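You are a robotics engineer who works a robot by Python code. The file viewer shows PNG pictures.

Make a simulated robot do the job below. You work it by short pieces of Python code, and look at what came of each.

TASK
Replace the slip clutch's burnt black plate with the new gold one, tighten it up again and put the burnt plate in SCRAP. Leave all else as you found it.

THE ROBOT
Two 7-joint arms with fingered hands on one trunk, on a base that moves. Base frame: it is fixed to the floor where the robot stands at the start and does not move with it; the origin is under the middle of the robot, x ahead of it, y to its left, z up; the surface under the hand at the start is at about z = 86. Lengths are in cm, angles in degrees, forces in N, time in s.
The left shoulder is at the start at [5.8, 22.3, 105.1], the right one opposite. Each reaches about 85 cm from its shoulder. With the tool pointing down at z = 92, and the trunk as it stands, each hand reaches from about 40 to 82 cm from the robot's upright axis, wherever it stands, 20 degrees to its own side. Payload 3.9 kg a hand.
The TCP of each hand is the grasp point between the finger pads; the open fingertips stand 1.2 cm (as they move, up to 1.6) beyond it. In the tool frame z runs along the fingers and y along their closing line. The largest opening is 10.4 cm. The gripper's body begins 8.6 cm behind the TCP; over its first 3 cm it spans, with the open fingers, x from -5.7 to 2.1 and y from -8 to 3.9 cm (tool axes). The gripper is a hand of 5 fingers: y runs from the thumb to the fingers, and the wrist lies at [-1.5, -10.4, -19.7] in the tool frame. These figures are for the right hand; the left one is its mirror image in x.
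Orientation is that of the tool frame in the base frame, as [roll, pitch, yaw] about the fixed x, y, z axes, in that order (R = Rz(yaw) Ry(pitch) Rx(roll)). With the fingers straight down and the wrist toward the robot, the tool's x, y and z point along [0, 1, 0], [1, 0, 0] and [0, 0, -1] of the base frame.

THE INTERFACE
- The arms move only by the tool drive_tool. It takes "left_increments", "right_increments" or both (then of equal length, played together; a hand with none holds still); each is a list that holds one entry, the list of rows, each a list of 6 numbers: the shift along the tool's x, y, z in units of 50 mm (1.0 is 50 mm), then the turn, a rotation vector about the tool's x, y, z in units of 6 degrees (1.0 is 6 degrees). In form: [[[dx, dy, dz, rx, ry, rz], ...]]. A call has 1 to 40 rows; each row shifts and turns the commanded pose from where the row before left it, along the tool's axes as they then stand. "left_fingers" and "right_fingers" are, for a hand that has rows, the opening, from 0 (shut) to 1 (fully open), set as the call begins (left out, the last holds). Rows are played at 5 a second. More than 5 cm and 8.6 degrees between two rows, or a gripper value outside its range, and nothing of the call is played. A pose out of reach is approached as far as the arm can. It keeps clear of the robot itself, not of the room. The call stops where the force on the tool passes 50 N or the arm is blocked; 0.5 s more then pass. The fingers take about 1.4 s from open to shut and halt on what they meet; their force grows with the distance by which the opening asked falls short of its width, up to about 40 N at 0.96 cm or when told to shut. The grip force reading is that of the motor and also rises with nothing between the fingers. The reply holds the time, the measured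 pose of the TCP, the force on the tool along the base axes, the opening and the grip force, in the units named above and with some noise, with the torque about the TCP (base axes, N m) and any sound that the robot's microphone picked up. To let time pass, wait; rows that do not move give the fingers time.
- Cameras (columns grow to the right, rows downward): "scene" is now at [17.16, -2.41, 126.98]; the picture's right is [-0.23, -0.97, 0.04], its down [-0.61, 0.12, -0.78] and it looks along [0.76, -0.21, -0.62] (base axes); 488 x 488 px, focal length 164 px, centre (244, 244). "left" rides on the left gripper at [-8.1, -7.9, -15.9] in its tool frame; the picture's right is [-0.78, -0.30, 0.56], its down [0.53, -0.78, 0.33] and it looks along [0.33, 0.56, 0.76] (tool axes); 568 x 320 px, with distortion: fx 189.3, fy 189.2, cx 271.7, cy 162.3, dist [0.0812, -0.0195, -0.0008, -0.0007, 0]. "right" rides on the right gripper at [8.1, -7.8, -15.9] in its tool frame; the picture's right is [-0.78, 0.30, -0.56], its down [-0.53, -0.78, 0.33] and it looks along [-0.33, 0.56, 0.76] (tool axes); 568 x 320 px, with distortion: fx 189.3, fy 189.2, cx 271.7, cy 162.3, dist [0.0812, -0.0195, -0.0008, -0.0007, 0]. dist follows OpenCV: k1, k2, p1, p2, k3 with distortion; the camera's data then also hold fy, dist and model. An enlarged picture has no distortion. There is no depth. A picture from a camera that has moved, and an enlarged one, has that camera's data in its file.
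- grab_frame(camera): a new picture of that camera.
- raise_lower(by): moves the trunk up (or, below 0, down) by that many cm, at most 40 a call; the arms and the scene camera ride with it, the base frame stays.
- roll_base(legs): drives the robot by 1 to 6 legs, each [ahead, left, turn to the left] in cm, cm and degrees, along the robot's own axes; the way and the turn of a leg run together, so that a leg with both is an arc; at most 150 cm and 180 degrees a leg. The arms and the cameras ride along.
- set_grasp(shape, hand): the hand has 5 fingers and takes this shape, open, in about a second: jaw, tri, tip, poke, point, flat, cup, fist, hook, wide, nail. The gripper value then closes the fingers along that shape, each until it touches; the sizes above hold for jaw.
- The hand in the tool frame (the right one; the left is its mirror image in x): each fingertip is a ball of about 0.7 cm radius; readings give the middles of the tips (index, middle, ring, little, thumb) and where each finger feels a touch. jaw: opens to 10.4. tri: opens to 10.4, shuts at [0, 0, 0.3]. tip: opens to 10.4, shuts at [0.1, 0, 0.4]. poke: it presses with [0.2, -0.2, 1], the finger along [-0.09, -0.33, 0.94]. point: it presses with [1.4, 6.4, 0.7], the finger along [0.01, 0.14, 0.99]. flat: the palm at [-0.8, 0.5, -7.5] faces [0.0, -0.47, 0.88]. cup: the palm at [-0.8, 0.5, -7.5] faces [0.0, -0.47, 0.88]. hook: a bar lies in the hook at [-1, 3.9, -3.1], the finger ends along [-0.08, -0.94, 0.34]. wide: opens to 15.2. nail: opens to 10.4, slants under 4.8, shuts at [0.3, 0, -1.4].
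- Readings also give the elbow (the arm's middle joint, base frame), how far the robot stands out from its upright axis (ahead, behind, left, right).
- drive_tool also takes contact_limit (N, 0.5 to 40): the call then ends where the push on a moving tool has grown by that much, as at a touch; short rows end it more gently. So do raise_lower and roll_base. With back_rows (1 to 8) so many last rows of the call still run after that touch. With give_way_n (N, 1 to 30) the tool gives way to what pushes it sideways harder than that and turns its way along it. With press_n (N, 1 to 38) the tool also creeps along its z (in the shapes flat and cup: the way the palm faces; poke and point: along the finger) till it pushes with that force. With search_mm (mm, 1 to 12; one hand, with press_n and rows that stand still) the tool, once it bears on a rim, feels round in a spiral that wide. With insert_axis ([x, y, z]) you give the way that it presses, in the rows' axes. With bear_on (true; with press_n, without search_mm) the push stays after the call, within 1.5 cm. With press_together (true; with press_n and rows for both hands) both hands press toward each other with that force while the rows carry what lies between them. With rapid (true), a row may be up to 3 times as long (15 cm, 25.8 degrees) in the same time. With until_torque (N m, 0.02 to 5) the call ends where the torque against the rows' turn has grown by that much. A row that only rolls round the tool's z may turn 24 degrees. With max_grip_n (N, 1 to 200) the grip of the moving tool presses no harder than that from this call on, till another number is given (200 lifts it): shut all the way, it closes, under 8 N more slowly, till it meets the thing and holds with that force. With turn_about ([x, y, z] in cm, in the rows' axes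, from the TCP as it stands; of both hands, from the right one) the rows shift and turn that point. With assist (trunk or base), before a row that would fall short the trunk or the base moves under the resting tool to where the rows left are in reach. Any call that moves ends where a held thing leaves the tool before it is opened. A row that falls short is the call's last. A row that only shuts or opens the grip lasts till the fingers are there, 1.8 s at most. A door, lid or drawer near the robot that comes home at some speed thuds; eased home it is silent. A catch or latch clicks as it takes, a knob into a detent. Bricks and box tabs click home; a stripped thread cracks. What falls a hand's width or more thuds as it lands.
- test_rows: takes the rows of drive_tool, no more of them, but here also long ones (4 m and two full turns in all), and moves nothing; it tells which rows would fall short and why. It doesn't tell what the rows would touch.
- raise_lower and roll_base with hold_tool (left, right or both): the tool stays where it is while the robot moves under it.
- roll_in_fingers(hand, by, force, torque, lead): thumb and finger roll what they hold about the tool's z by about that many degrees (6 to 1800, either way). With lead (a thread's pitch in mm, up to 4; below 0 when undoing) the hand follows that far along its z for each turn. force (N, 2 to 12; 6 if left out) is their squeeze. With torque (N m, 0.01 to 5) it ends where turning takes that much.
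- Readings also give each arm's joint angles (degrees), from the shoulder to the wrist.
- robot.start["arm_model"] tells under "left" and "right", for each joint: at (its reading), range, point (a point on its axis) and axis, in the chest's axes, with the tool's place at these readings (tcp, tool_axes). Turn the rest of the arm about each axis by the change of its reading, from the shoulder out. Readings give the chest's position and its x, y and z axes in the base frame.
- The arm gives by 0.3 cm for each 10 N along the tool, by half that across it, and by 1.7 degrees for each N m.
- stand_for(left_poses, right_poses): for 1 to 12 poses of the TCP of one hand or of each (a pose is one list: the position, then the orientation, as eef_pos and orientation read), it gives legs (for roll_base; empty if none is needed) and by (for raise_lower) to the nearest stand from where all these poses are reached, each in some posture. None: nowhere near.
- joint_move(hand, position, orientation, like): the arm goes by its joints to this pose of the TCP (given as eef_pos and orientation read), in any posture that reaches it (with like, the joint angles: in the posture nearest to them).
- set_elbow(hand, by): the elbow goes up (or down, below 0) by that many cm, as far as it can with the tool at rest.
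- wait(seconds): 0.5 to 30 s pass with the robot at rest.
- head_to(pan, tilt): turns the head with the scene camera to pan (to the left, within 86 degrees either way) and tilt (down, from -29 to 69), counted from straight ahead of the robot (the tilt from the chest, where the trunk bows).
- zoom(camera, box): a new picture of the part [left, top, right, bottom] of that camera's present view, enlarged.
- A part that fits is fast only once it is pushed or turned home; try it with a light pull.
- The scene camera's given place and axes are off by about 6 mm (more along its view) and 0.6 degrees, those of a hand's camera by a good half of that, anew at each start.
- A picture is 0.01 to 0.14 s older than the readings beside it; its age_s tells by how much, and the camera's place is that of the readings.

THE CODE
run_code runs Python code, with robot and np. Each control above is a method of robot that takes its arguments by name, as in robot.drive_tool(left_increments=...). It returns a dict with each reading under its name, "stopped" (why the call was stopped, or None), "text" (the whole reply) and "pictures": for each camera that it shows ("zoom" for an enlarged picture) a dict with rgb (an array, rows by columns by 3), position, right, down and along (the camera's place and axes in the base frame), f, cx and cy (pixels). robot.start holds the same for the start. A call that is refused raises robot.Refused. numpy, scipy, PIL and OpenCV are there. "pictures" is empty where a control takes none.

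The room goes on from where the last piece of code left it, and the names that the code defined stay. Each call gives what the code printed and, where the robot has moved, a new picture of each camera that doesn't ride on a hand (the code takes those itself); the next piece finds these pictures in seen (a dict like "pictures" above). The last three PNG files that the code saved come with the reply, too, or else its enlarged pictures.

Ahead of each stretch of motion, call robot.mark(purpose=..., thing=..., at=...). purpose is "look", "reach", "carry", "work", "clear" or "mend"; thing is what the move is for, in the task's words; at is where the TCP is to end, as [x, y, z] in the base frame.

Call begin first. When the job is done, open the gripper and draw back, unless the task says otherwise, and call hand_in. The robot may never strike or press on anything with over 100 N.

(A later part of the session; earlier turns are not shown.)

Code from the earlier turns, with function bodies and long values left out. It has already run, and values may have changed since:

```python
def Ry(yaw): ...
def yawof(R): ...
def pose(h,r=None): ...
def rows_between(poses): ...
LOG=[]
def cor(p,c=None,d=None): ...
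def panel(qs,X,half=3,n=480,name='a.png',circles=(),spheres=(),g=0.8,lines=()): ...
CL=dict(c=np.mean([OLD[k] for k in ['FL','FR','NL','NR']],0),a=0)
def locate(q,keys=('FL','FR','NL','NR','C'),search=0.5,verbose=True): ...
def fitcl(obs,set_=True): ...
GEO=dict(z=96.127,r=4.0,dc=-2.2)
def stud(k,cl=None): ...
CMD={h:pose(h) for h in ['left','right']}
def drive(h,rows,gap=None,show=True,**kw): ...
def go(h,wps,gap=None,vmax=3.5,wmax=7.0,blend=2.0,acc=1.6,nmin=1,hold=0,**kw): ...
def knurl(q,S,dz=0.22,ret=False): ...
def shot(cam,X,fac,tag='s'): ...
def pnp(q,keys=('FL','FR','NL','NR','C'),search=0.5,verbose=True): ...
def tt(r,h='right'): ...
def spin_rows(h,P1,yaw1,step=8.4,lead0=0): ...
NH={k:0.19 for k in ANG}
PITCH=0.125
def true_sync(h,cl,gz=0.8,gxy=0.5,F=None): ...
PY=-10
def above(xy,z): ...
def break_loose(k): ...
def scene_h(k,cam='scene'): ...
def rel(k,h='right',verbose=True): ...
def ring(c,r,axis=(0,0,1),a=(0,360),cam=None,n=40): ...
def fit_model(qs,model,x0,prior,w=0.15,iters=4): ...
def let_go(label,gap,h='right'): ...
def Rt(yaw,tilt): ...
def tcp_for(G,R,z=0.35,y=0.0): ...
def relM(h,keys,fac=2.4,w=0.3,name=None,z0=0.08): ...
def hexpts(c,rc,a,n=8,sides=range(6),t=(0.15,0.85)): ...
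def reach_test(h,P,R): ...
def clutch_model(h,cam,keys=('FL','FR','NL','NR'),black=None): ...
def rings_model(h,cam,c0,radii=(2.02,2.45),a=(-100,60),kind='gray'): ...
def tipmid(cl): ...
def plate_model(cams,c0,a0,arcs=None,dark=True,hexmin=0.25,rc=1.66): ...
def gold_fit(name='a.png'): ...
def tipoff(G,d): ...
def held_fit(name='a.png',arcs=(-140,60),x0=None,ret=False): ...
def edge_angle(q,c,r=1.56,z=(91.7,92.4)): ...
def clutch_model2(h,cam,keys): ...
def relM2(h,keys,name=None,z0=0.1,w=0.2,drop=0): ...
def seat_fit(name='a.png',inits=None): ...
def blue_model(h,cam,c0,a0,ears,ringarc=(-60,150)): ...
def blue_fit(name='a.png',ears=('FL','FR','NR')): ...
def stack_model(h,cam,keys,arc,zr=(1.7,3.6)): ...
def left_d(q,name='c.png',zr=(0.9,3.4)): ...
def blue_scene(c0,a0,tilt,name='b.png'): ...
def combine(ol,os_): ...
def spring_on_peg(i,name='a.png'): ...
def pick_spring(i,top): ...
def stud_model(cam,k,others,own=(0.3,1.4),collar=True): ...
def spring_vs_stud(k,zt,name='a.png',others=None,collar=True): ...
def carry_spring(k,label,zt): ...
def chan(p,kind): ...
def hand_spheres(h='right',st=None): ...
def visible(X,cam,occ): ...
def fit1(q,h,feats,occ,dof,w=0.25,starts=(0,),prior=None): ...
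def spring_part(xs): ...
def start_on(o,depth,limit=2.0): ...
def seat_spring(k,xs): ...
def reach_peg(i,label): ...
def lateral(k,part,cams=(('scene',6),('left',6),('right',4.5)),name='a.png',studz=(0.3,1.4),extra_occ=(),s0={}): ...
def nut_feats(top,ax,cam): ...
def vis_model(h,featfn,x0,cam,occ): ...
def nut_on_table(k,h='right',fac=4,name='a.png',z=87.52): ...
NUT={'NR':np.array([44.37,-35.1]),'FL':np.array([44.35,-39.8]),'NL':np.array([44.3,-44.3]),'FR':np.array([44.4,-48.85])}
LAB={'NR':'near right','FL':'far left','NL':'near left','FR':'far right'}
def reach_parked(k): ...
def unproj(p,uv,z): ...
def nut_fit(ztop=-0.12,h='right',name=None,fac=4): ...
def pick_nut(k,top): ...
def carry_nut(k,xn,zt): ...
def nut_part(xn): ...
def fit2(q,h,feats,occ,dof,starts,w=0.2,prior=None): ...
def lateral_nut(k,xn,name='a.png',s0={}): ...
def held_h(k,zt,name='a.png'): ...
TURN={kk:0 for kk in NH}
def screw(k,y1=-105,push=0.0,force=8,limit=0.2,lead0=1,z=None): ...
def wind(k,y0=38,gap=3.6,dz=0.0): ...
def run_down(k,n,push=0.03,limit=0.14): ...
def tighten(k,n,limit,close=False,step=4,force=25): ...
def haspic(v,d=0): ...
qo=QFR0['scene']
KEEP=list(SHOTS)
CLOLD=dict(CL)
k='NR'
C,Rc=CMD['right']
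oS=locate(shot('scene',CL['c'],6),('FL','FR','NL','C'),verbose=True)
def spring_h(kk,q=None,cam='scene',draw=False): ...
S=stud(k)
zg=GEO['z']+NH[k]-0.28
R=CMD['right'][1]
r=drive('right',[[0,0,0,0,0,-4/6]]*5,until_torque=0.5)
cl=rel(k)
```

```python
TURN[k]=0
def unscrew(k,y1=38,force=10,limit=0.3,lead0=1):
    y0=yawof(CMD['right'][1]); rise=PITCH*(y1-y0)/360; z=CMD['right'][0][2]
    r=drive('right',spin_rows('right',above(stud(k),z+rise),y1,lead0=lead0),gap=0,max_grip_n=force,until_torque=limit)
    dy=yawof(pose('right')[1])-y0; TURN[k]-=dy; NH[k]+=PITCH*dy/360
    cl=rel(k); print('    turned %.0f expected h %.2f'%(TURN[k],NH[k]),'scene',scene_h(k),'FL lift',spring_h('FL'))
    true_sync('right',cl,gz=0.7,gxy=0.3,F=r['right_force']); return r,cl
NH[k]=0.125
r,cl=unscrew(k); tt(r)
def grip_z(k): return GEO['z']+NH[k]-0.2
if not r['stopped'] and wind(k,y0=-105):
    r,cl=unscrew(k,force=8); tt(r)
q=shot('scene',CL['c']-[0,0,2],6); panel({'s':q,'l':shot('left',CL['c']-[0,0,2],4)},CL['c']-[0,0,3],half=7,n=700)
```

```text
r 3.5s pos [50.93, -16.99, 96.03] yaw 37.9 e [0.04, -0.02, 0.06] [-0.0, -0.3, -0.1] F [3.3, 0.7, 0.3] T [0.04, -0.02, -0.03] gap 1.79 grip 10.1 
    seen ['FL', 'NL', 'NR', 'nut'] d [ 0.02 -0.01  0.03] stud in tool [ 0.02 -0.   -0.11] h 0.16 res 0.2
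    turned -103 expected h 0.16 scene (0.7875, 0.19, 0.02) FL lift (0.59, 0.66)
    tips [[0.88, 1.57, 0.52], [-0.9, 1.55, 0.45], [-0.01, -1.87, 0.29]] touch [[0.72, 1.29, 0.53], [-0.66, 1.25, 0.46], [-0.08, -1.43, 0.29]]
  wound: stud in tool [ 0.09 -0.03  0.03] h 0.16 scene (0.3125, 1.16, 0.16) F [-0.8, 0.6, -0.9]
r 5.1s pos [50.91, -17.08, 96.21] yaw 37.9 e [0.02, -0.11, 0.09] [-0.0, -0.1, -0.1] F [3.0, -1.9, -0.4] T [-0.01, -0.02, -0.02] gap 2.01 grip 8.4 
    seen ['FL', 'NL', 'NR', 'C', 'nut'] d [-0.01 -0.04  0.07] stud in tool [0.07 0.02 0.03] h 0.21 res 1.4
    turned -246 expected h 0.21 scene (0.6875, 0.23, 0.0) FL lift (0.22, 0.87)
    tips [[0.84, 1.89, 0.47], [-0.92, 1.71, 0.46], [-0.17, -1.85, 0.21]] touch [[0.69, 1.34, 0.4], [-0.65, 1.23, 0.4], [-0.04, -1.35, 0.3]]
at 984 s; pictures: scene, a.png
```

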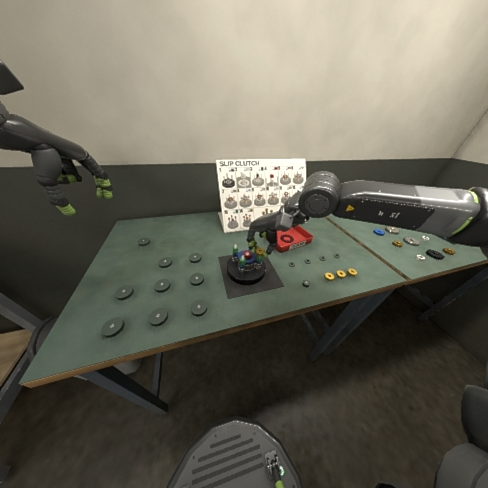

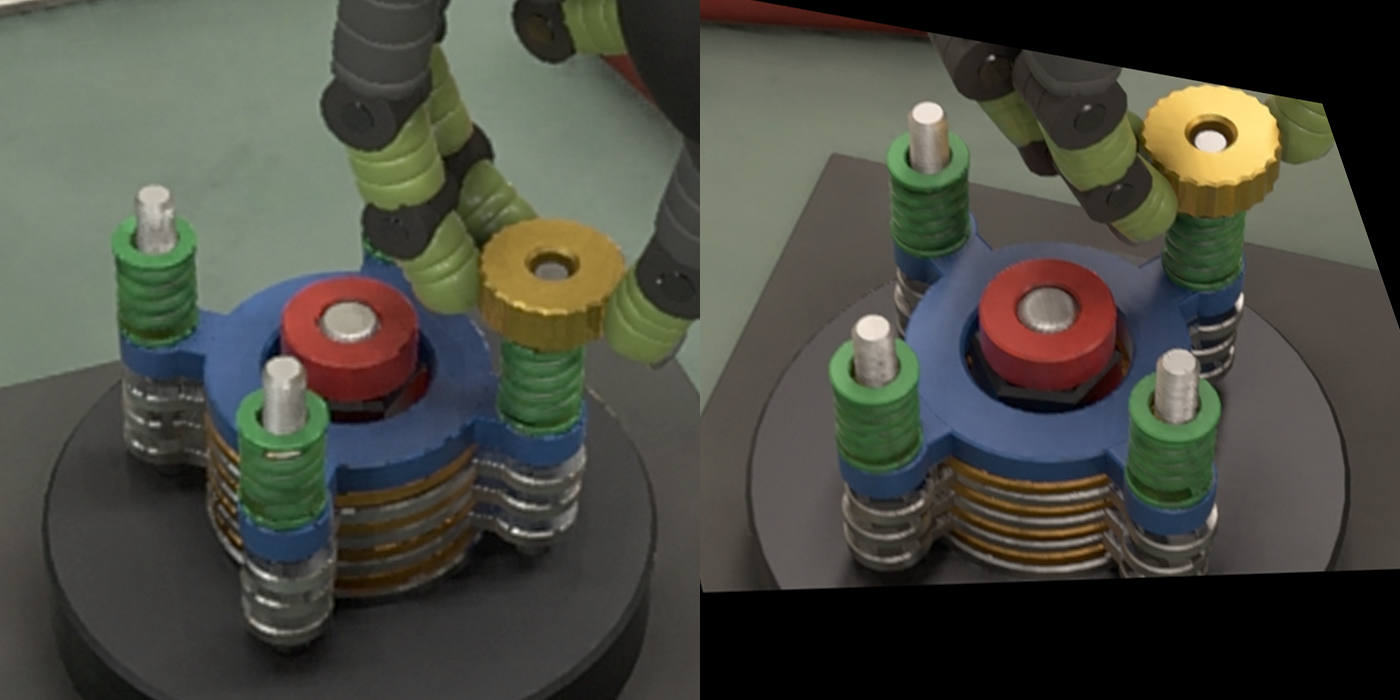

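```python
CLN=dict(CL); CL.update(CLOLD)
print('t=464',{kk:spring_h(kk,qo) for kk in ('FL','NL','NR')})
for q_ in [x for x in KEEP if x['cam']=='scene' and x['st']['clock']<960]: print(q_['st']['clock'],spring_h('FL',q_))
CL.update(CLN)
print('now',{kk:spring_h(kk) for kk in ('FL','NL')},{kk:spring_h(kk,cam='left') for kk in ('FL','NL','FR','NR')})
```

```text
t=464 {'FL': (0.09, 0.84), 'NL': (0.22, 0.68), 'NR': (0.18, 0.76)}
931.5 (0.27, 0.79)
936.3 (0.48, 0.67)
936.3 (0.48, 0.68)
940.8 (0.48, 0.63)
943.6 (0.51, 0.7)
945.8 (0.58, 0.71)
948.2 (0.66, 0.63)
948.2 (0.65, 0.67)
948.2 (0.66, 0.55)
954.7 (0.69, 0.75)
959.4 (0.61, 0.68)
now {'FL': (0.22, 0.87), 'NL': (0.11, 0.83)} {'FL': (0.65, 0.93), 'NL': (0.59, 0.86), 'FR': (0.53, 0.92), 'NR': (0.42, 0.7)}
at 984 s; pictures: 1449_zoom.png, 1451_zoom.png, 1453_zoom.png
```

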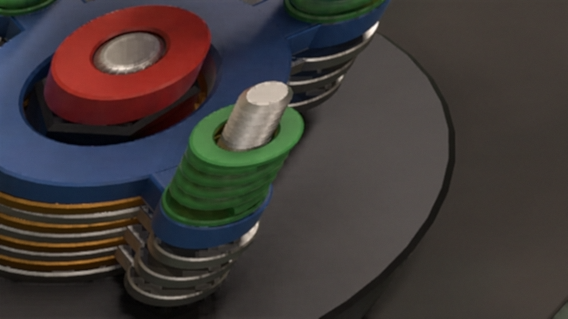

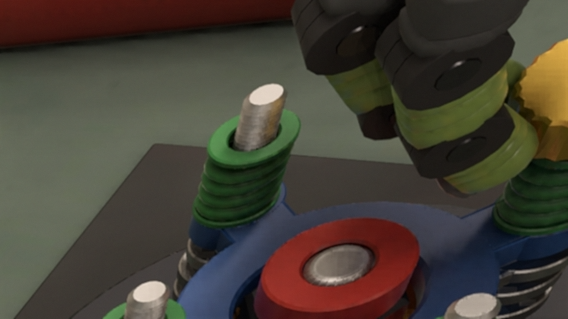

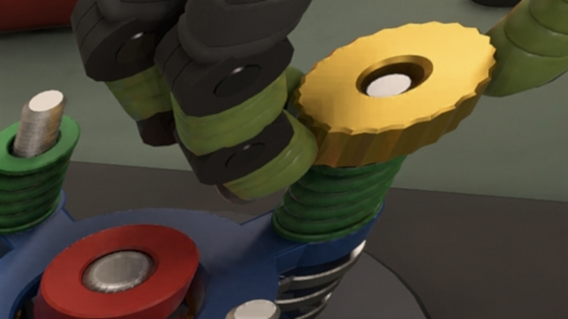

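```python
if wind(k,y0=-105):
    r,cl=unscrew(k,y1=15,force=8); tt(r)
print('now',{kk:spring_h(kk) for kk in ('FL','NL')})
for kk in ('FL','NL','FR'): 
    t_,q_=nut_on_table(kk,'scene',6,None)
```

```text
wound: stud in tool [0.09 0.04 0.09] h 0.22 scene (0.3, 1.07, 0.08) F [0.3, 0.3, 0.3]
r 4.6s pos [50.97, -17.13, 96.26] yaw 14.9 e [0.08, -0.16, 0.1] [-0.1, -0.2, -0.1] F [1.8, 0.4, 0.8] T [0.0, 0.01, -0.02] gap 1.99 grip 5.9 
    seen ['FL', 'NL', 'NR', 'C', 'nut'] d [ 0.06 -0.1   0.07] stud in tool [ 0.06 -0.    0.08] h 0.25 res 0.6
    turned -366 expected h 0.25 scene (0.5625, 0.28, 0.03) FL lift (0.08, 0.91)
    tips [[0.88, 1.77, 0.48], [-0.81, 1.7, 0.44], [-0.02, -1.86, 0.3]] touch [[0.6, 1.25, 0.54], [-0.64, 1.27, 0.44], [-0.01, -1.29, 0.25]]
now {'FL': (0.08, 0.89), 'NL': (0.07, 0.66)}
    nut top [ 44.26 -39.58  87.52] in tool [-19.94 -12.29   8.77] q 0.72
    nut top [ 44.36 -44.12  87.52] in tool [-24.35 -13.36   8.78] q 0.67
    nut top [ 44.35 -48.68  87.52] in tool [-28.76 -14.55   8.79] q 0.66
at 994 s; pictures: scene, 1471_zoom.png, 1473_zoom.png, 1475_zoom.png
```

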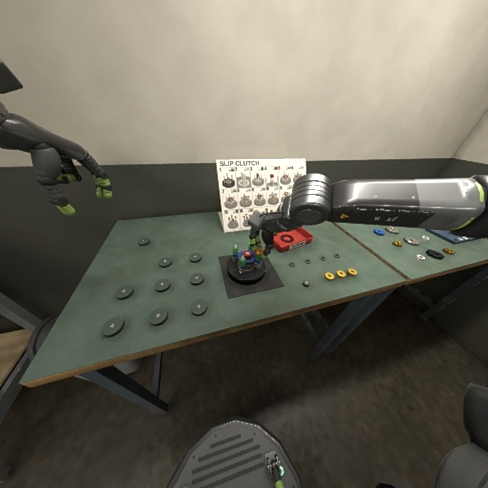

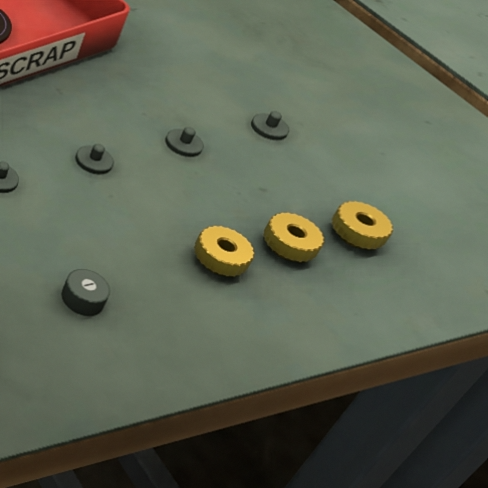

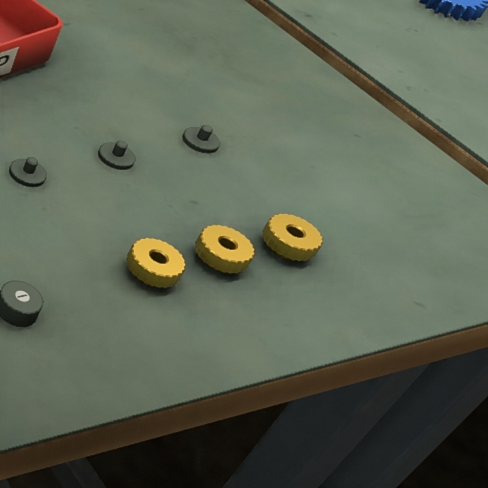

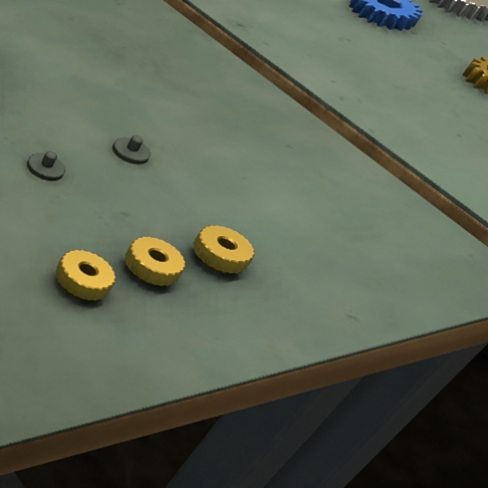

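```python
NUT['FL']=np.array([44.33,-39.7]); NUT['NL']=np.array([44.35,-44.22]); NUT['FR']=np.array([44.38,-48.77])
def reach_parked(k,frm):
    r=let_go(LAB[frm]+' nut',3.8)
    R=Ry(PY); xy=(above(NUT[k],0)-R@np.array([0,0.05,0]))[:2]; P,R_0=CMD['right']; y0=yawof(R_0)
    robot.mark(purpose='reach',thing=LAB[k]+' nut',at=[xy[0],xy[1],87.35])
    wps=[(above(P,100.5),R_0),(above(P[:2]*.35+xy*.65,99.5),Ry(PY+(y0-PY)*.25)),(above(xy,94.0),R),(above(xy,89.9),R)]
    r=go('right',wps,gap=3.9,blend=2.5,vmax=3.0,wmax=8,acc=0.55,hold=1); return not r['stopped']
k='FL'; ok=reach_parked(k,'NR')
top,qq=nut_on_table(k)
```

```text
r 1.6s pos [50.95, -17.14, 96.21] yaw 14.8 e [0.06, -0.15, 0.04] [-0.2, -0.1, -0.2] F [0.37, 0.2, 0.45] T [0.01, 0.01, -0.02] gap 3.87 grip 0.0 
r 4.3s pos [44.36, -39.92, 89.91] yaw -9.9 e [0.08, -0.23, 0.01] [-0.1, -0.1, 0.1] F [-0.8, 1.1, -0.6] T [0.01, 0.0, 0.0] gap 3.87 grip 0.0 
    nut top [ 44.38 -39.8   87.52] in tool [ 0.12 -0.01  2.39] q 0.80
at 1000 s; pictures: scene, a.png
```

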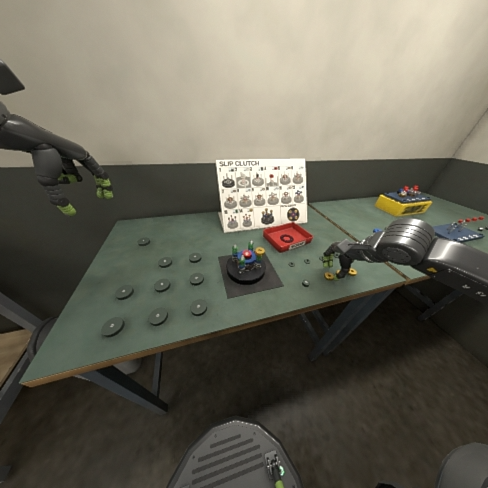

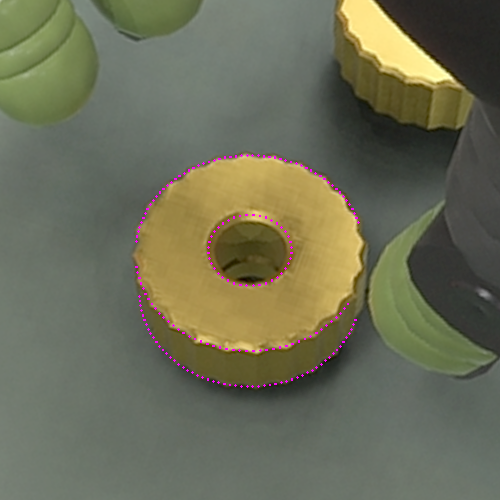

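```python
zt=pick_nut(k,top); print(zt)
if zt is not None:
    xn=nut_fit(zt)
    if np.abs(xn[3:]).max()<np.radians(3):
        ok=carry_nut(k,xn,zt)
        xn=nut_fit(zt)
        o,res=lateral_nut(k,xn); print(o)
```

```text
r 1.7s pos [44.36, -39.7, 87.42] yaw -9.9 e [0.11, -0.13, 0.03] [-0.1, -0.1, 0.1] F [1.2, 0.7, 0.0] T [-0.01, 0.0, -0.03] gap 3.87 grip 0.1 
    nut top [ 44.37 -39.67  87.51] in tool [ 0.03  0.   -0.09] q 0.79
r 2.1s pos [44.37, -39.65, 87.38] yaw -9.9 e [0.15, -0.11, 0.01] [-0.1, -0.1, 0.1] F [-0.06, -0.1, 0.35] T [0.01, 0.02, 0.0] gap 2.24 grip 7.2 
    tips [[0.78, 1.86, 0.4], [-0.89, 1.75, 0.45], [-0.01, -1.81, 0.33]] touch [[0.61, 1.27, 0.36], [-0.66, 1.41, 0.43], [0.04, -1.29, 0.35]]
-0.11213116086210223
    nut top in tool [-0.05  0.05 -0.1 ] tilt [ 0.3 -2.1] q 0.79
r 4.8s pos [55.2, -10.48, 98.59] yaw 35.8 e [-0.13, -0.14, 0.09] [0.1, -0.0, -0.2] F [0.8, 0.9, -0.9] T [0.01, 0.0, -0.06] gap 2.19 grip 8.3 
    tips [[0.93, 1.65, 0.45], [-0.89, 1.75, 0.45], [-0.01, -1.81, 0.33]] touch [[0.6, 1.26, 0.44], [-0.71, 1.38, 0.39], [0.07, -1.25, 0.3]]
    nut top in tool [-0.09  0.07 -0.11] tilt [ 0.9 -1.6] q 0.71
    scene: lateral -0.10 along [-0.2  -0.98] (stud -0.00 q0.69 n32; part -0.09 dz -0.04 q0.62)
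    left: lateral -0.03 along [-0.9  -0.44] (stud 0.06 q0.59 n32; part -0.12 dz 0.32 q0.55)
    right: lateral -0.11 along [-0.15 -0.99] (stud 0.08 q1.00 n17; part 0.00 dz -0.00 q0.69)
    seen ['NL', 'C'] d [-0.09 -0.08  0.07] res 0.7
    offset [0.02 0.1 ] (by other studs [0.06 0.08] ) resid [ 0.1 -0.6  0.3 -0.7  0.2]
[ 0.017  0.097 -1.071]
at 1008 s; pictures: scene, a.png
```

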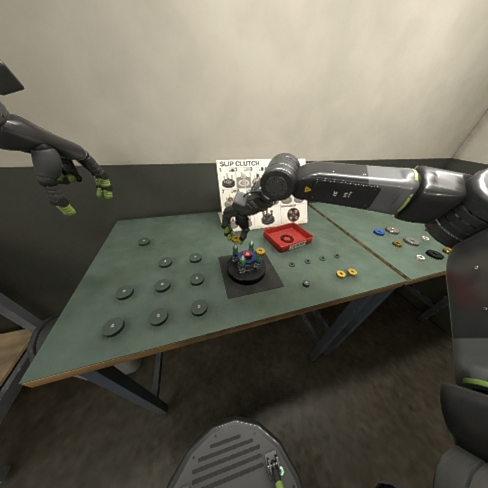

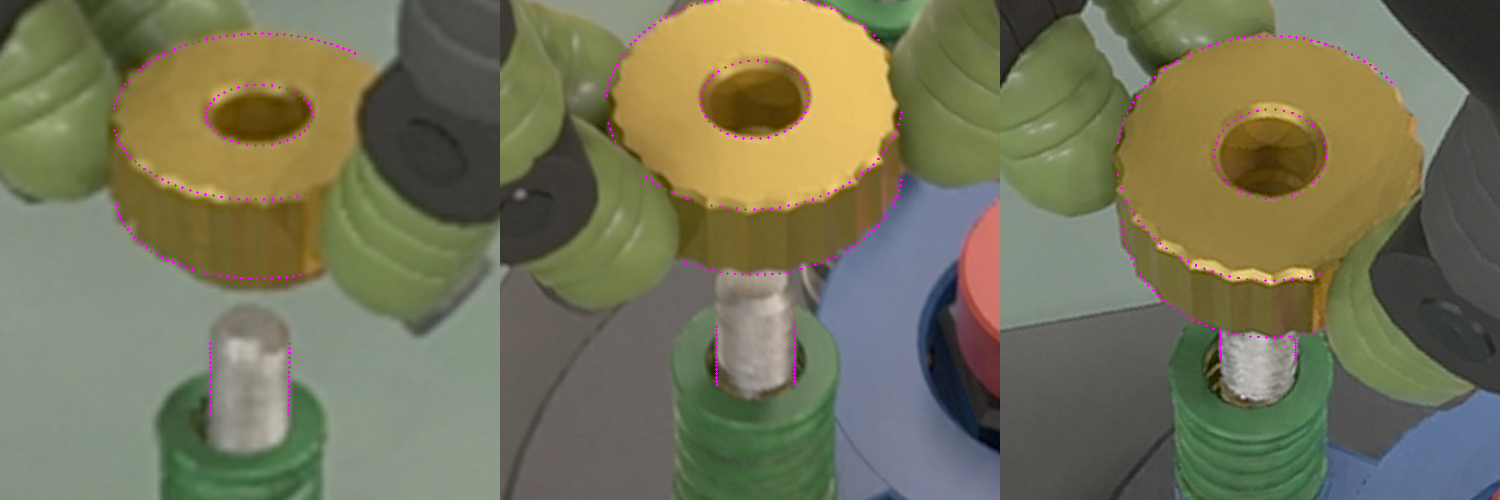

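```python
def put_on(k,o,zt):
    r=start_on(o,1.05,limit=2.5)
    x,cl,d=held_h(k,zt,name=None); sh=scene_h(k)
    if not r['stopped'] or not(0.55<d[2]<0.85) or np.abs(d[:2]).max()>0.15 or np.abs(x[3:]).max()>np.radians(4): print('CHECK'); return False
    NH[k]=0.71; TURN[k]=0
    CMD['right']=(pose('right')[0]-(cl['c']-CL['c'])*[.8,.8,1]-np.array(r['right_force'])*[.025,.025,.03],CMD['right'][1])
    robot.mark(purpose='work',thing=LAB[k]+' nut',at=[*stud(k)[:2],96.2])
    r,cl,sh=screw(k,push=0.08,lead0=0); tt(r); return not r['stopped']
ok=put_on(k,o,zt)
panel({h:shot(h,stud(k),f) for h,f in (('scene',6),('left',6),('right',4.2))},stud(k),half=2.6,n=500)
```

```text
r 2.6s pos [55.29, -10.41, 96.71] yaw 35.8 e [-0.06, -0.17, 0.33] [0.1, 0.1, -0.2] F [0.1, -0.8, -1.3] T [-0.02, -0.02, 0.0] gap 2.31 grip 8.2 STOP: stopped in row 10 (right hand): the force on the tool changed by as much as was asked; the commanded pose now lies on the row's line, as far along as the tool got
    nut top in tool [-0.1  -0.05 -0.1 ] tilt [ 0.3 -0.2] q 0.74
    seen ['NL', 'C', 'nut'] d [-0.08 -0.16  0.01] stud in tool [-0.11 -0.03  0.59] h 0.6 res 5.5
    nut top minus stud top [-0.02 -0.01  0.69] scene (0.5875, 0.74, 0.03)
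r 4.1s pos [55.45, -10.31, 96.81] yaw -104.9 e [0.04, 0.04, 0.2] [-0.2, -0.1, 0.1] F [0.7, -2.1, 0.4] T [-0.05, -0.01, 0.01] gap 2.3 grip 8.0 
    seen ['FR', 'nut'] d [-0.04 -0.07  0.07] stud in tool [-0.06  0.12  0.63] h 0.64 res 0.6
    turned 141 expected h 0.66 scene (0.3125, 0.73, 0.07)
    tips [[0.76, 1.71, 0.38], [-0.79, 1.82, 0.41], [0.1, -1.76, 0.28]] touch [[0.58, 1.27, 0.41], [-0.59, 1.42, 0.35], [0.07, -1.23, 0.34]]
at 1015 s; pictures: scene, a.png
```

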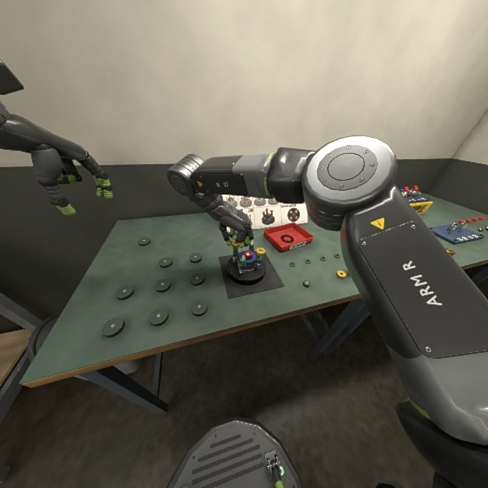

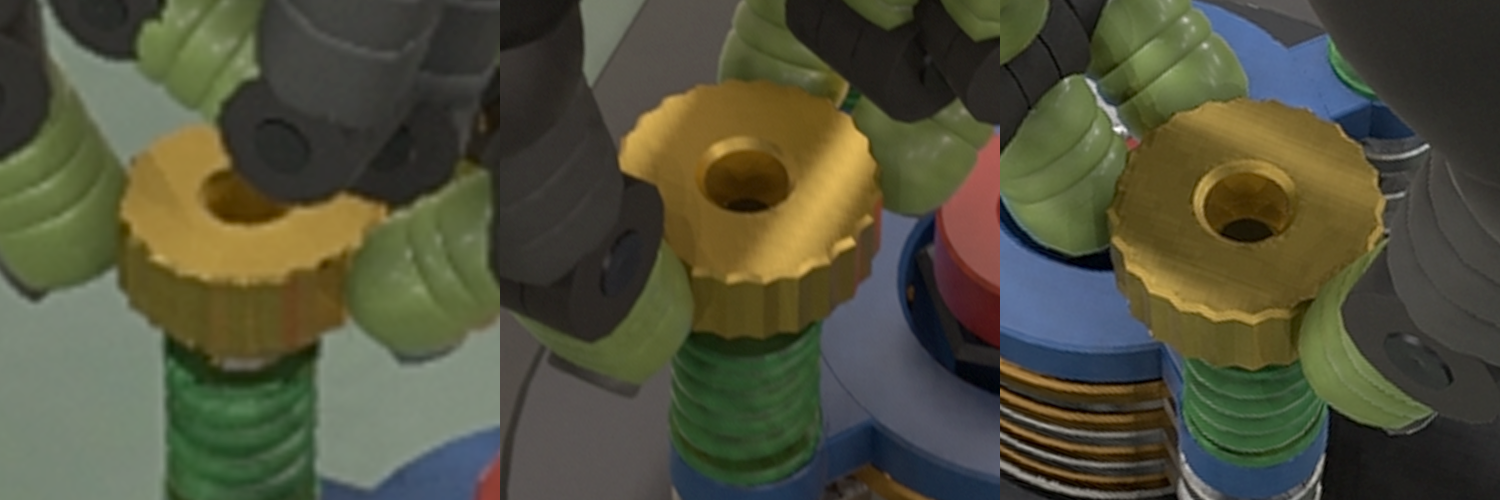

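```python
def run_down(k,upto=1300,push=0.03,limit=0.14):
    while TURN[k]+143<=upto:
        if not wind(k): print('HALT'); return 'halt'
        r,cl,sh=screw(k,push=push,limit=limit)
        if r['stopped']: return 'stop'
        if r['right_torque'][2]>0.12: return 'torque'
        if np.linalg.norm(r['right_force'])>9 or np.abs(cl['c']-CL['c']).max()>0.35: print('HALT'); return 'halt'
        if cl['h'] is not None and cl['h']>NH[k]+0.11: return 'not following'
    return 'on'
st_=run_down(k); print(st_); tt(LOG[-1])
panel({h:shot(h,stud(k),f) for h,f in (('scene',6),('left',6),('right',4.2))},stud(k)-[0,0,.5],half=2.6,n=500)
```

```text
wound: stud in tool [-0.01 -0.06  0.36] h 0.65 scene (0.475, 0.7, 0.02) F [-0.1, -0.1, 0.4]
r 5.1s pos [55.52, -10.43, 96.52] yaw -104.6 e [0.11, -0.08, 0.03] [-0.1, 0.0, 0.4] F [0.2, 0.2, -0.3] T [0.03, -0.01, 0.04] gap 2.15 grip 8.1 
    seen ['FR', 'nut'] d [ 0.13 -0.1   0.06] stud in tool [0.02 0.01 0.35] h 0.61 res 0.4
    turned 283 expected h 0.61 scene (0.2375, 0.61, 0.09)
  wound: stud in tool [-0.01 -0.04  0.33] h 0.6 scene (0.45, 0.65, 0.01) F [0.4, 0.3, -0.6]
r 4.6s pos [55.46, -10.3, 96.28] yaw -104.8 e [0.05, 0.05, -0.16] [-0.2, -0.1, 0.2] F [0.1, -1.4, -0.8] T [-0.05, -0.02, 0.04] gap 2.13 grip 7.8 
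    seen ['FR', 'nut'] d [0.12 0.06 0.03] stud in tool [ 0.06 -0.03  0.14] h 0.54 res 0.8
    turned 426 expected h 0.56 scene (0.275, 1.09, 0.17)
  wound: stud in tool [ 0.08 -0.01  0.44] h 0.51 scene (0.375, 0.62, 0.02) F [0.2, 0.4, -0.1]
r 4.7s pos [55.42, -10.31, 96.68] yaw -105.0 e [0.01, 0.04, 0.29] [-0.5, -0.3, -0.0] F [-2.9, -1.2, 0.9] T [-0.03, 0.0, 0.02] gap 1.89 grip 7.9 
    seen ['FR', 'nut'] d [ 0.01 -0.05  0.07] stud in tool [0.01 0.08 0.51] h 0.5 res 0.5
    turned 569 expected h 0.51 scene (0.3, 0.36, 0.06)
  wound: stud in tool [ 0.05 -0.03  0.39] h 0.51 scene (0.3875, 0.57, 0.02) F [0.2, 0.0, -0.4]
r 5.6s pos [55.4, -10.29, 96.59] yaw -104.8 e [-0.01, 0.06, 0.25] [-0.2, -0.0, 0.2] F [-0.5, 2.1, -0.1] T [0.03, 0.01, 0.0] gap 2.07 grip 8.3 
    seen ['FR', 'nut'] d [ 0.04 -0.04  0.08] stud in tool [0.07 0.08 0.4 ] h 0.45 res 0.9
    turned 712 expected h 0.46 scene (0.2625, 0.47, 0.03)
  wound: stud in tool [-0.   -0.04  0.11] h 0.44 scene (0.475, 0.52, 0.01) F [-0.7, 0.5, 0.1]
r 4.7s pos [55.46, -10.31, 96.33] yaw -105.0 e [0.05, 0.04, 0.04] [-0.3, -0.0, -0.0] F [-0.1, -1.1, -1.3] T [0.01, 0.0, 0.04] gap 2.06 grip 8.0 
    seen ['FR', 'nut'] d [ 0.03 -0.05  0.07] stud in tool [-0.    0.09  0.15] h 0.41 res 0.7
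    turned 855 expected h 0.41 scene (0.3, 1.04, 0.04)
  wound: stud in tool [ 0.05 -0.1   0.22] h 0.4 scene (0.4625, 0.46, 0.02) F [0.6, 0.2, 0.4]
r 4.8s pos [55.46, -10.42, 96.26] yaw -104.9 e [0.05, -0.07, 0.02] [-0.6, -0.3, 0.1] F [-2.7, -2.5, 0.3] T [-0.04, 0.01, 0.03] gap 1.86 grip 8.4 
    seen ['FR', 'nut'] d [ 0.13 -0.02  0.05] stud in tool [ 0.06 -0.08  0.1 ] h 0.34 res 0.4
    turned 998 expected h 0.36 scene (0.25, 0.51, 0.14)
  wound: stud in tool [-0.03 -0.07  0.21] h 0.41 scene (0.7, 0.43, 0.0) F [1.0, -0.2, 0.0]
r 5.0s pos [55.54, -10.29, 96.34] yaw -104.9 e [0.13, 0.06, 0.15] [-0.1, -0.2, 0.1] F [-1.3, -1.8, -0.2] T [-0.06, 0.02, 0.02] gap 2.08 grip 7.8 
    seen ['FR', 'nut'] d [ 0.07 -0.03  0.06] stud in tool [-0.04  0.1   0.17] h 0.32 res 0.5
    turned 1141 expected h 0.31 scene (0.2625, 1.17, 0.08)
  wound: stud in tool [-0.03  0.    0.18] h 0.26 scene (0.35, 1.19, 0.14) F [0.0, -0.9, -0.3]
r 4.8s pos [55.57, -10.37, 96.29] yaw -104.9 e [0.16, -0.02, 0.15] [-0.4, -0.2, 0.1] F [-1.1, -1.6, 0.3] T [0.0, 0.04, 0.04] gap 2.11 grip 8.1 
    seen ['FR', 'nut'] d [ 0.16 -0.06  0.05] stud in tool [0.01 0.04 0.13] h 0.26 res 0.1
    turned 1284 expected h 0.26 scene (0.25, 0.32, 0.07)
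on
    tips [[0.88, 1.67, 0.45], [-0.86, 1.74, 0.43], [-0.05, -1.9, 0.31]] touch [[0.74, 1.29, 0.41], [-0.67, 1.35, 0.45], [-0.08, -1.32, 0.24]]
at 1097 s; pictures: scene, a.png
```

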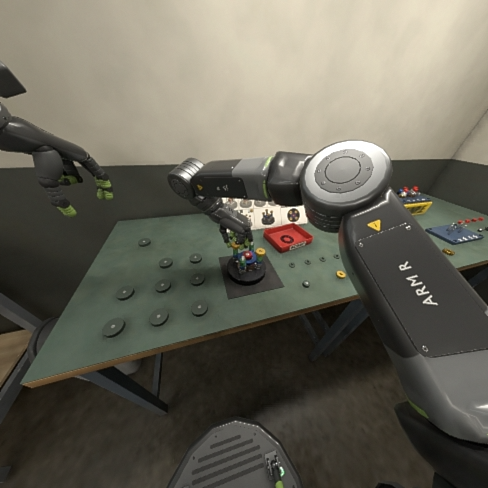

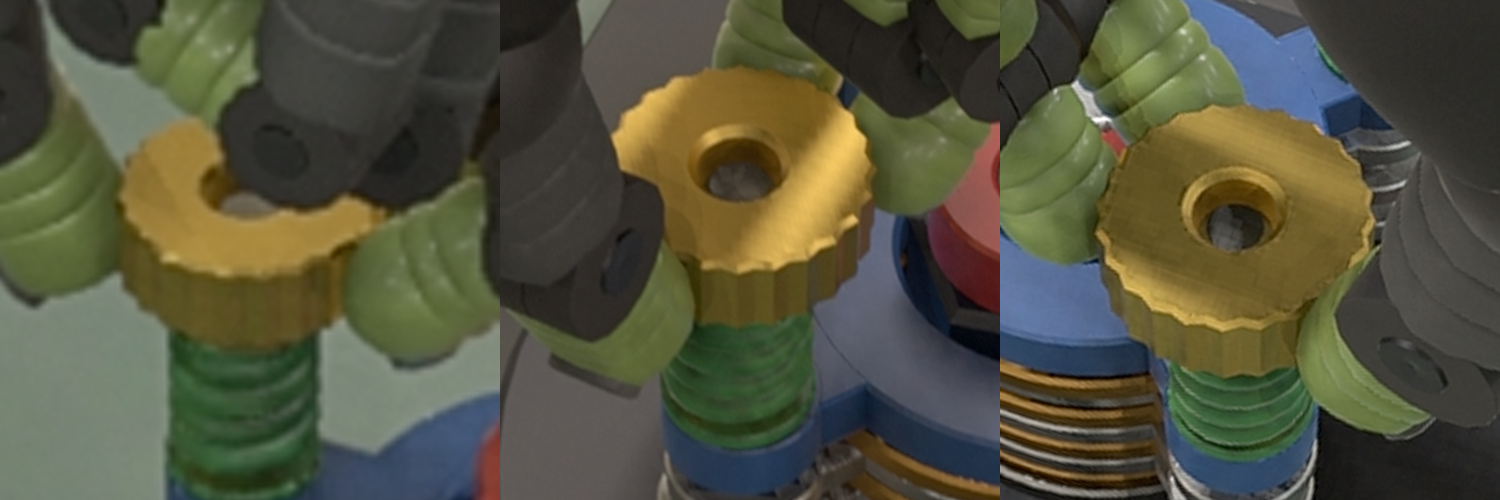

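```python
def snug(k,y0=38,y1=-105,force=16,limit=0.15,step=6.0,dz=0.0):
    if not wind(k,y0=y0,dz=dz): return None,None
    z=CMD['right'][0][2]; drop=PITCH*(y0-y1)/360
    r=drive('right',spin_rows('right',above(stud(k),z-drop*.6),y1,step=step,lead0=1),gap=0,max_grip_n=force,until_torque=limit); tt(r)
    dy=y0-yawof(pose('right')[1]); TURN[k]+=dy; NH[k]-=PITCH*dy/360
    cl=rel(k); print('    turned %.0f expected h %.2f'%(TURN[k],NH[k]),'scene',scene_h(k)); return r,cl
r,cl=snug(k)
print({kk:spring_h(kk) for kk in ('FL','NL','NR')},{kk:spring_h(kk,cam='left') for kk in ('FL','NL','FR','NR')})
panel({'s':shot('scene',CL['c']-[0,0,2],6),'l':shot('left',CL['c']-[0,0,2],4)},CL['c']-[0,0,3],half=7,n=700)
```

```text
wound: stud in tool [ 0.07 -0.07  0.13] h 0.24 scene (0.375, 0.3, 0.02) F [-0.2, 0.3, 0.6]
r 6.6s pos [55.43, -10.32, 96.3] yaw -104.6 e [0.02, 0.03, 0.16] [-0.3, 0.1, 0.4] F [0.3, -1.9, 0.4] T [-0.05, 0.01, 0.09] gap 1.92 grip 16.4 
    tips [[0.89, 1.65, 0.38], [-0.87, 1.59, 0.39], [-0.04, -1.84, 0.28]] touch [[0.66, 1.22, 0.4], [-0.69, 1.24, 0.42], [0.1, -1.29, 0.18]]
    seen ['FR', 'nut'] d [ 0.02 -0.01  0.06] stud in tool [0.   0.04 0.13] h 0.21 res 0.3
    turned 1426 expected h 0.21 scene (0.3125, 0.74, 0.06)
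{'FL': (0.04, 0.67), 'NL': (0.06, 0.49), 'NR': (0.0, 0.64)} {'FL': (0.45, 0.8), 'NL': (0.45, 0.91), 'FR': (0.2, 0.47), 'NR': (0.4, 0.75)}
at 1108 s; pictures: scene, a.png
```

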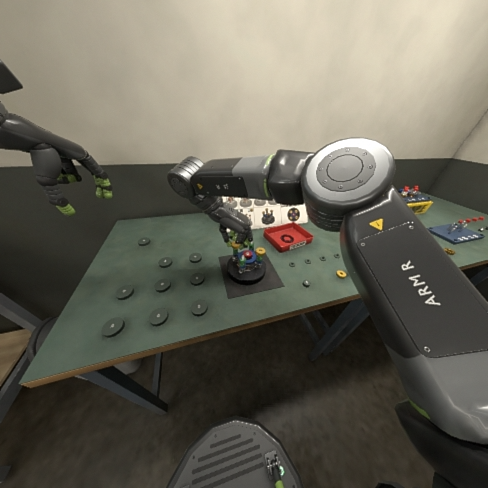

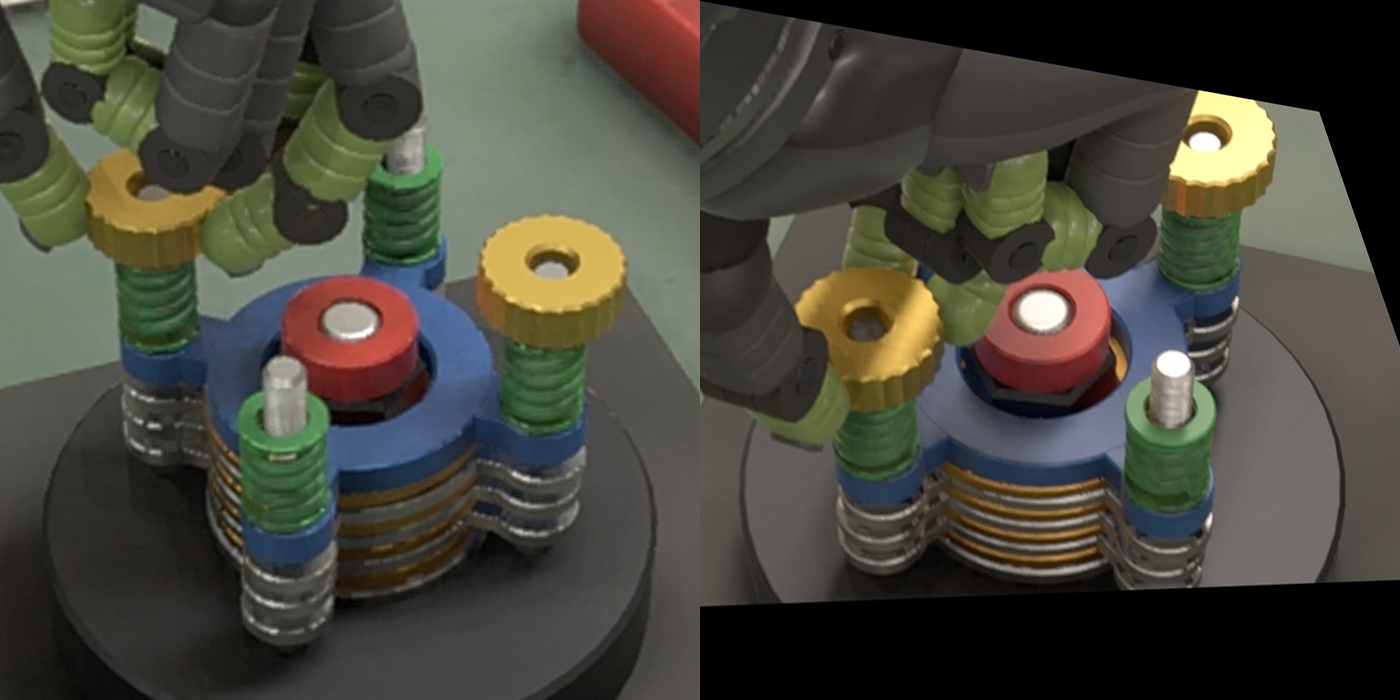

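```python
true_sync('right',cl,gz=0.5,gxy=0.3,F=r['right_force'])
k='NL'; ok=reach_parked(k,'FL')
top,qq=nut_on_table(k,name='b.png')
if ok and qq>0.6 and np.linalg.norm(top[:2]-NUT[k])<0.45:
    zt=pick_nut(k,top); print(zt)
    if zt is not None:
        xn=nut_fit(zt)
        if np.abs(xn[3:]).max()<np.radians(3.5):
            ok=carry_nut(k,xn,zt)
            xn=nut_fit(zt)
            o,res=lateral_nut(k,xn); print(o)
```

```text
r 2.2s pos [55.47, -10.57, 96.41] yaw -104.7 e [0.06, -0.25, 0.22] [-0.4, 0.1, 0.3] F [0.06, -0.42, -0.65] T [0.01, -0.02, 0.02] gap 3.85 grip 0.2 
r 5.3s pos [44.61, -44.34, 89.95] yaw -10.1 e [0.31, -0.13, 0.05] [-0.3, -0.1, -0.1] F [-0.2, 0.1, 0.1] T [0.03, 0.01, 0.01] gap 3.91 grip 0.1 
    nut top [ 44.39 -44.12  87.51] in tool [ 0.19 -0.26  2.44] q 0.70
r 1.6s pos [44.24, -44.17, 87.57] yaw -10.1 e [0.21, -0.19, 0.23] [-0.3, -0.0, -0.1] F [-0.3, -0.6, 0.4] T [-0.02, 0.0, -0.02] gap 3.91 grip 0.1 
    nut top [ 44.32 -44.15  87.51] in tool [0.03 0.08 0.06] q 0.77
r 1.3s pos [44.13, -44.15, 87.38] yaw -10.1 e [0.08, -0.19, 0.16] [-0.3, -0.0, -0.1] F [0.09, 0.21, 0.05] T [-0.01, 0.02, 0.02] gap 2.14 grip 5.6 
    tips [[0.94, 1.49, 0.4], [-0.85, 1.78, 0.38], [-0.03, -1.99, 0.28]] touch [[0.57, 0.99, 0.42], [-0.72, 1.29, 0.39], [-0.1, -1.34, 0.23]]
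-0.06688269162618084
    nut top in tool [-0.19 -0.15 -0.04] tilt [ 0. -1.] q 0.81
r 4.9s pos [49.86, -11.27, 98.59] yaw 36.1 e [0.02, -0.1, 0.05] [0.1, -0.1, 0.1] F [0.2, -0.5, -1.2] T [-0.01, -0.01, -0.04] gap 2.03 grip 7.6 
    tips [[0.94, 1.49, 0.4], [-0.85, 1.85, 0.46], [-0.18, -1.97, 0.27]] touch [[0.52, 1.05, 0.41], [-0.67, 1.32, 0.36], [-0.04, -1.34, 0.31]]
    nut top in tool [-0.24 -0.13 -0.06] tilt [ 1.7 -2.1] q 0.72
    scene: lateral -0.02 along [-0.26 -0.97] (stud -0.02 q0.94 n32; part -0.12 dz 0.04 q0.68)
    left: lateral 0.30 along [-0.97 -0.24] (stud 0.05 q0.69 n32; part -0.29 dz 0.31 q0.63)
    right: lateral -0.03 along [-0.18 -0.98] (stud 0.10 q0.96 n24; part 0.00 dz -0.00 q0.75)
relS: nothing
    offset [-0.31  0.09] (by other studs [0.04 0.06] ) resid [ 0.3 -0.7 -0.1 -2.3  0.2]
[-0.305  0.092 -1.025]
at 1124 s; pictures: scene, b.png, a.png
```

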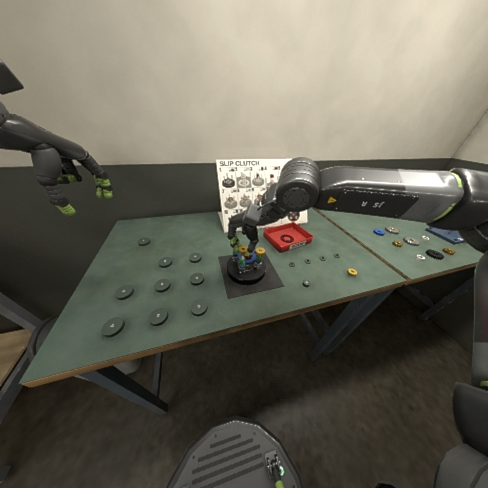

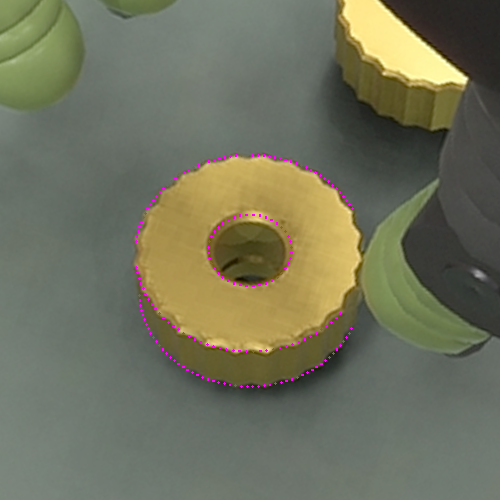

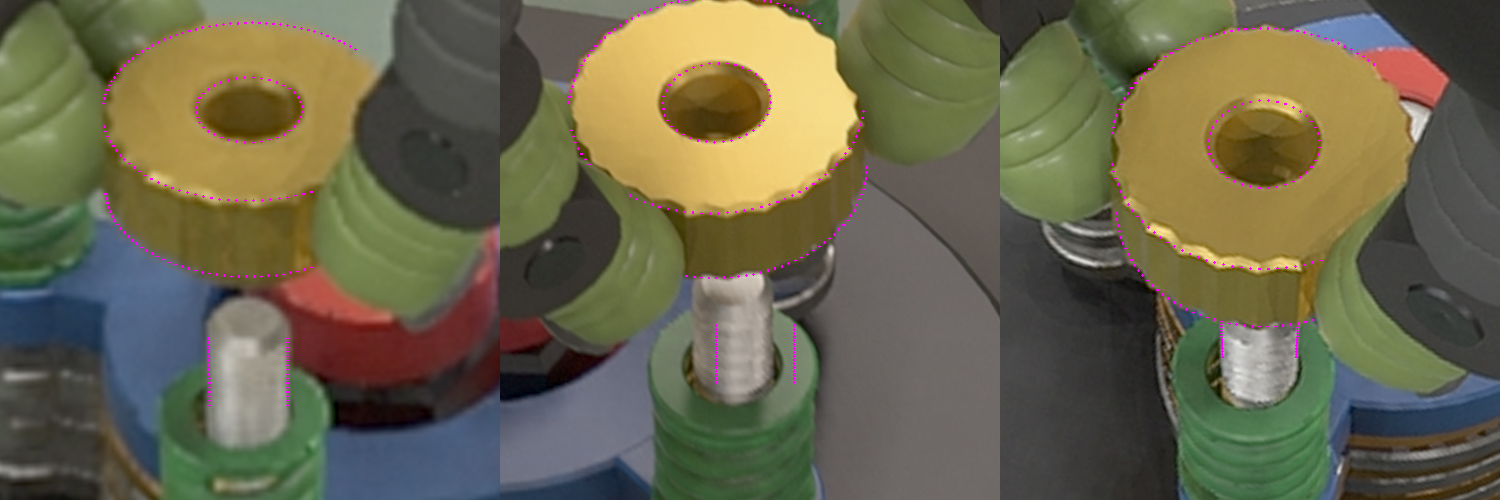

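```python
o,res=lateral_nut(k,xn,s0={'left':-0.17}); print(o)
```

```text
scene: lateral -0.02 along [-0.26 -0.97] (stud -0.02 q0.91 n32; part -0.12 dz 0.04 q0.68)
    left: lateral 0.08 along [-0.97 -0.24] (stud -0.17 q0.62 n32; part -0.29 dz 0.31 q0.63)
    right: lateral -0.03 along [-0.18 -0.98] (stud 0.10 q0.96 n24; part 0.00 dz -0.00 q0.76)
relS: nothing
    offset [-0.08  0.05] (by other studs [0.04 0.06] ) resid [-0.1 -0.2  0.1 -0.8 -0.1]
[-0.08   0.045 -1.025]
at 1124 s; pictures: a.png
```

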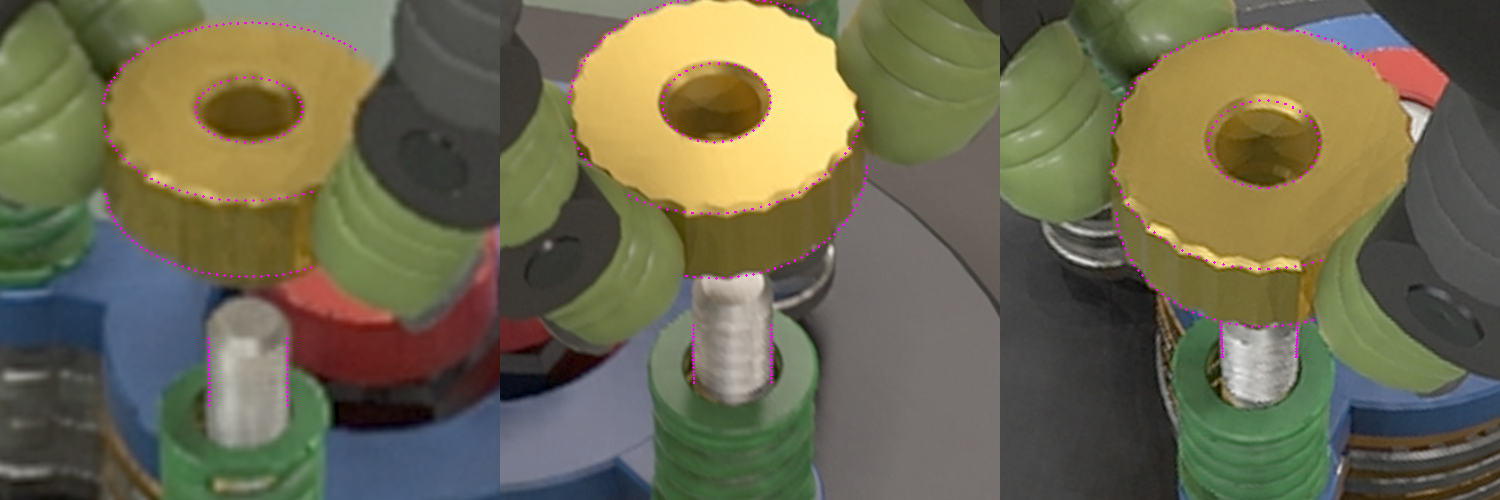

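```python
def screw(k,y1=-105,push=0.0,force=8,limit=0.2,lead0=1,z=None,off=(0,0)):
    y0=yawof(CMD['right'][1]); drop=PITCH*(y0-y1)/360; z=CMD['right'][0][2] if z is None else z
    r=drive('right',spin_rows('right',above(stud(k)-Ry(y1)@np.r_[off,0],z-drop-push),y1,lead0=lead0),gap=0,max_grip_n=force,until_torque=limit)
    dy=y0-yawof(pose('right')[1]); TURN[k]+=dy; NH[k]-=PITCH*dy/360
    cl=rel(k); sh=scene_h(k); print('    turned %.0f expected h %.2f'%(TURN[k],NH[k]),'scene',sh)
    true_sync('right',cl,gz=0.7,gxy=0.3,F=r['right_force']); return r,cl,sh
def put_on(k,o,zt):
    r=start_on(o,1.05,limit=2.5)
    x=nut_fit(zt); NH[k]=0.71; cl=rel(k); P,R=pose('right'); d=P+R@x[:3]-stud(k,cl); sh=scene_h(k); print('    nut top minus stud top',d.round(2),'scene',sh)
    if not r['stopped'] or not(0.5<d[2]<0.88) or np.abs(d[:2]).max()>0.15 or np.abs(x[3:]).max()>np.radians(4): print('CHECK'); return False
    TURN[k]=0
    CMD['right']=(pose('right')[0]-(cl['c']-CL['c'])*[.8,.8,1]-np.array(r['right_force'])*[.025,.025,.03],CMD['right'][1])
    robot.mark(purpose='work',thing=LAB[k]+' nut',at=[*stud(k)[:2],96.2])
    r,cl,sh=screw(k,push=0.08,lead0=0,off=x[:2]*.6); tt(r); return not r['stopped']
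ok=put_on(k,o,zt)
panel({h:shot(h,stud(k),f) for h,f in (('scene',6),('left',6),('right',4.2))},stud(k),half=2.6,n=500)
```

```text
r 3.1s pos [49.78, -11.11, 96.92] yaw 36.1 e [0.02, 0.01, 0.45] [0.1, -0.1, 0.1] F [-0.3, -0.7, 1.2] T [0.01, 0.0, -0.03] gap 1.97 grip 6.3 STOP: stopped in row 12 (right hand): the force on the tool changed by as much as was asked; the commanded pose now lies on the row's line, as far along as the tool got
    nut top in tool [-0.22 -0.16 -0.06] tilt [-0.6 -1.3] q 0.71
    seen ['nut'] d [ 0.03 -0.02  0.05] stud in tool [-0.3  -0.11  0.76] h None res 0.0
    nut top minus stud top [-0.09  0.03  0.82] scene (0.5125, 0.71, 0.02)
r 4.0s pos [50.03, -11.63, 96.71] yaw -105.2 e [0.09, -0.1, 0.0] [-0.4, -0.1, -0.2] F [2.5, 3.0, 1.1] T [0.04, 0.0, 0.01] gap 2.05 grip 7.7 
    seen ['FL', 'FR', 'NR', 'C', 'nut'] d [ 0.04 -0.04  0.01] stud in tool [-0.2  -0.15  0.59] h 0.63 res 3.2
    turned 141 expected h 0.66 scene (0.2625, 0.52, 0.15)
    tips [[0.81, 1.35, 0.43], [-0.92, 1.68, 0.33], [-0.04, -1.97, 0.3]] touch [[0.63, 0.92, 0.31], [-0.62, 1.19, 0.35], [-0.07, -1.49, 0.22]]
at 1131 s; pictures: scene, a.png
```

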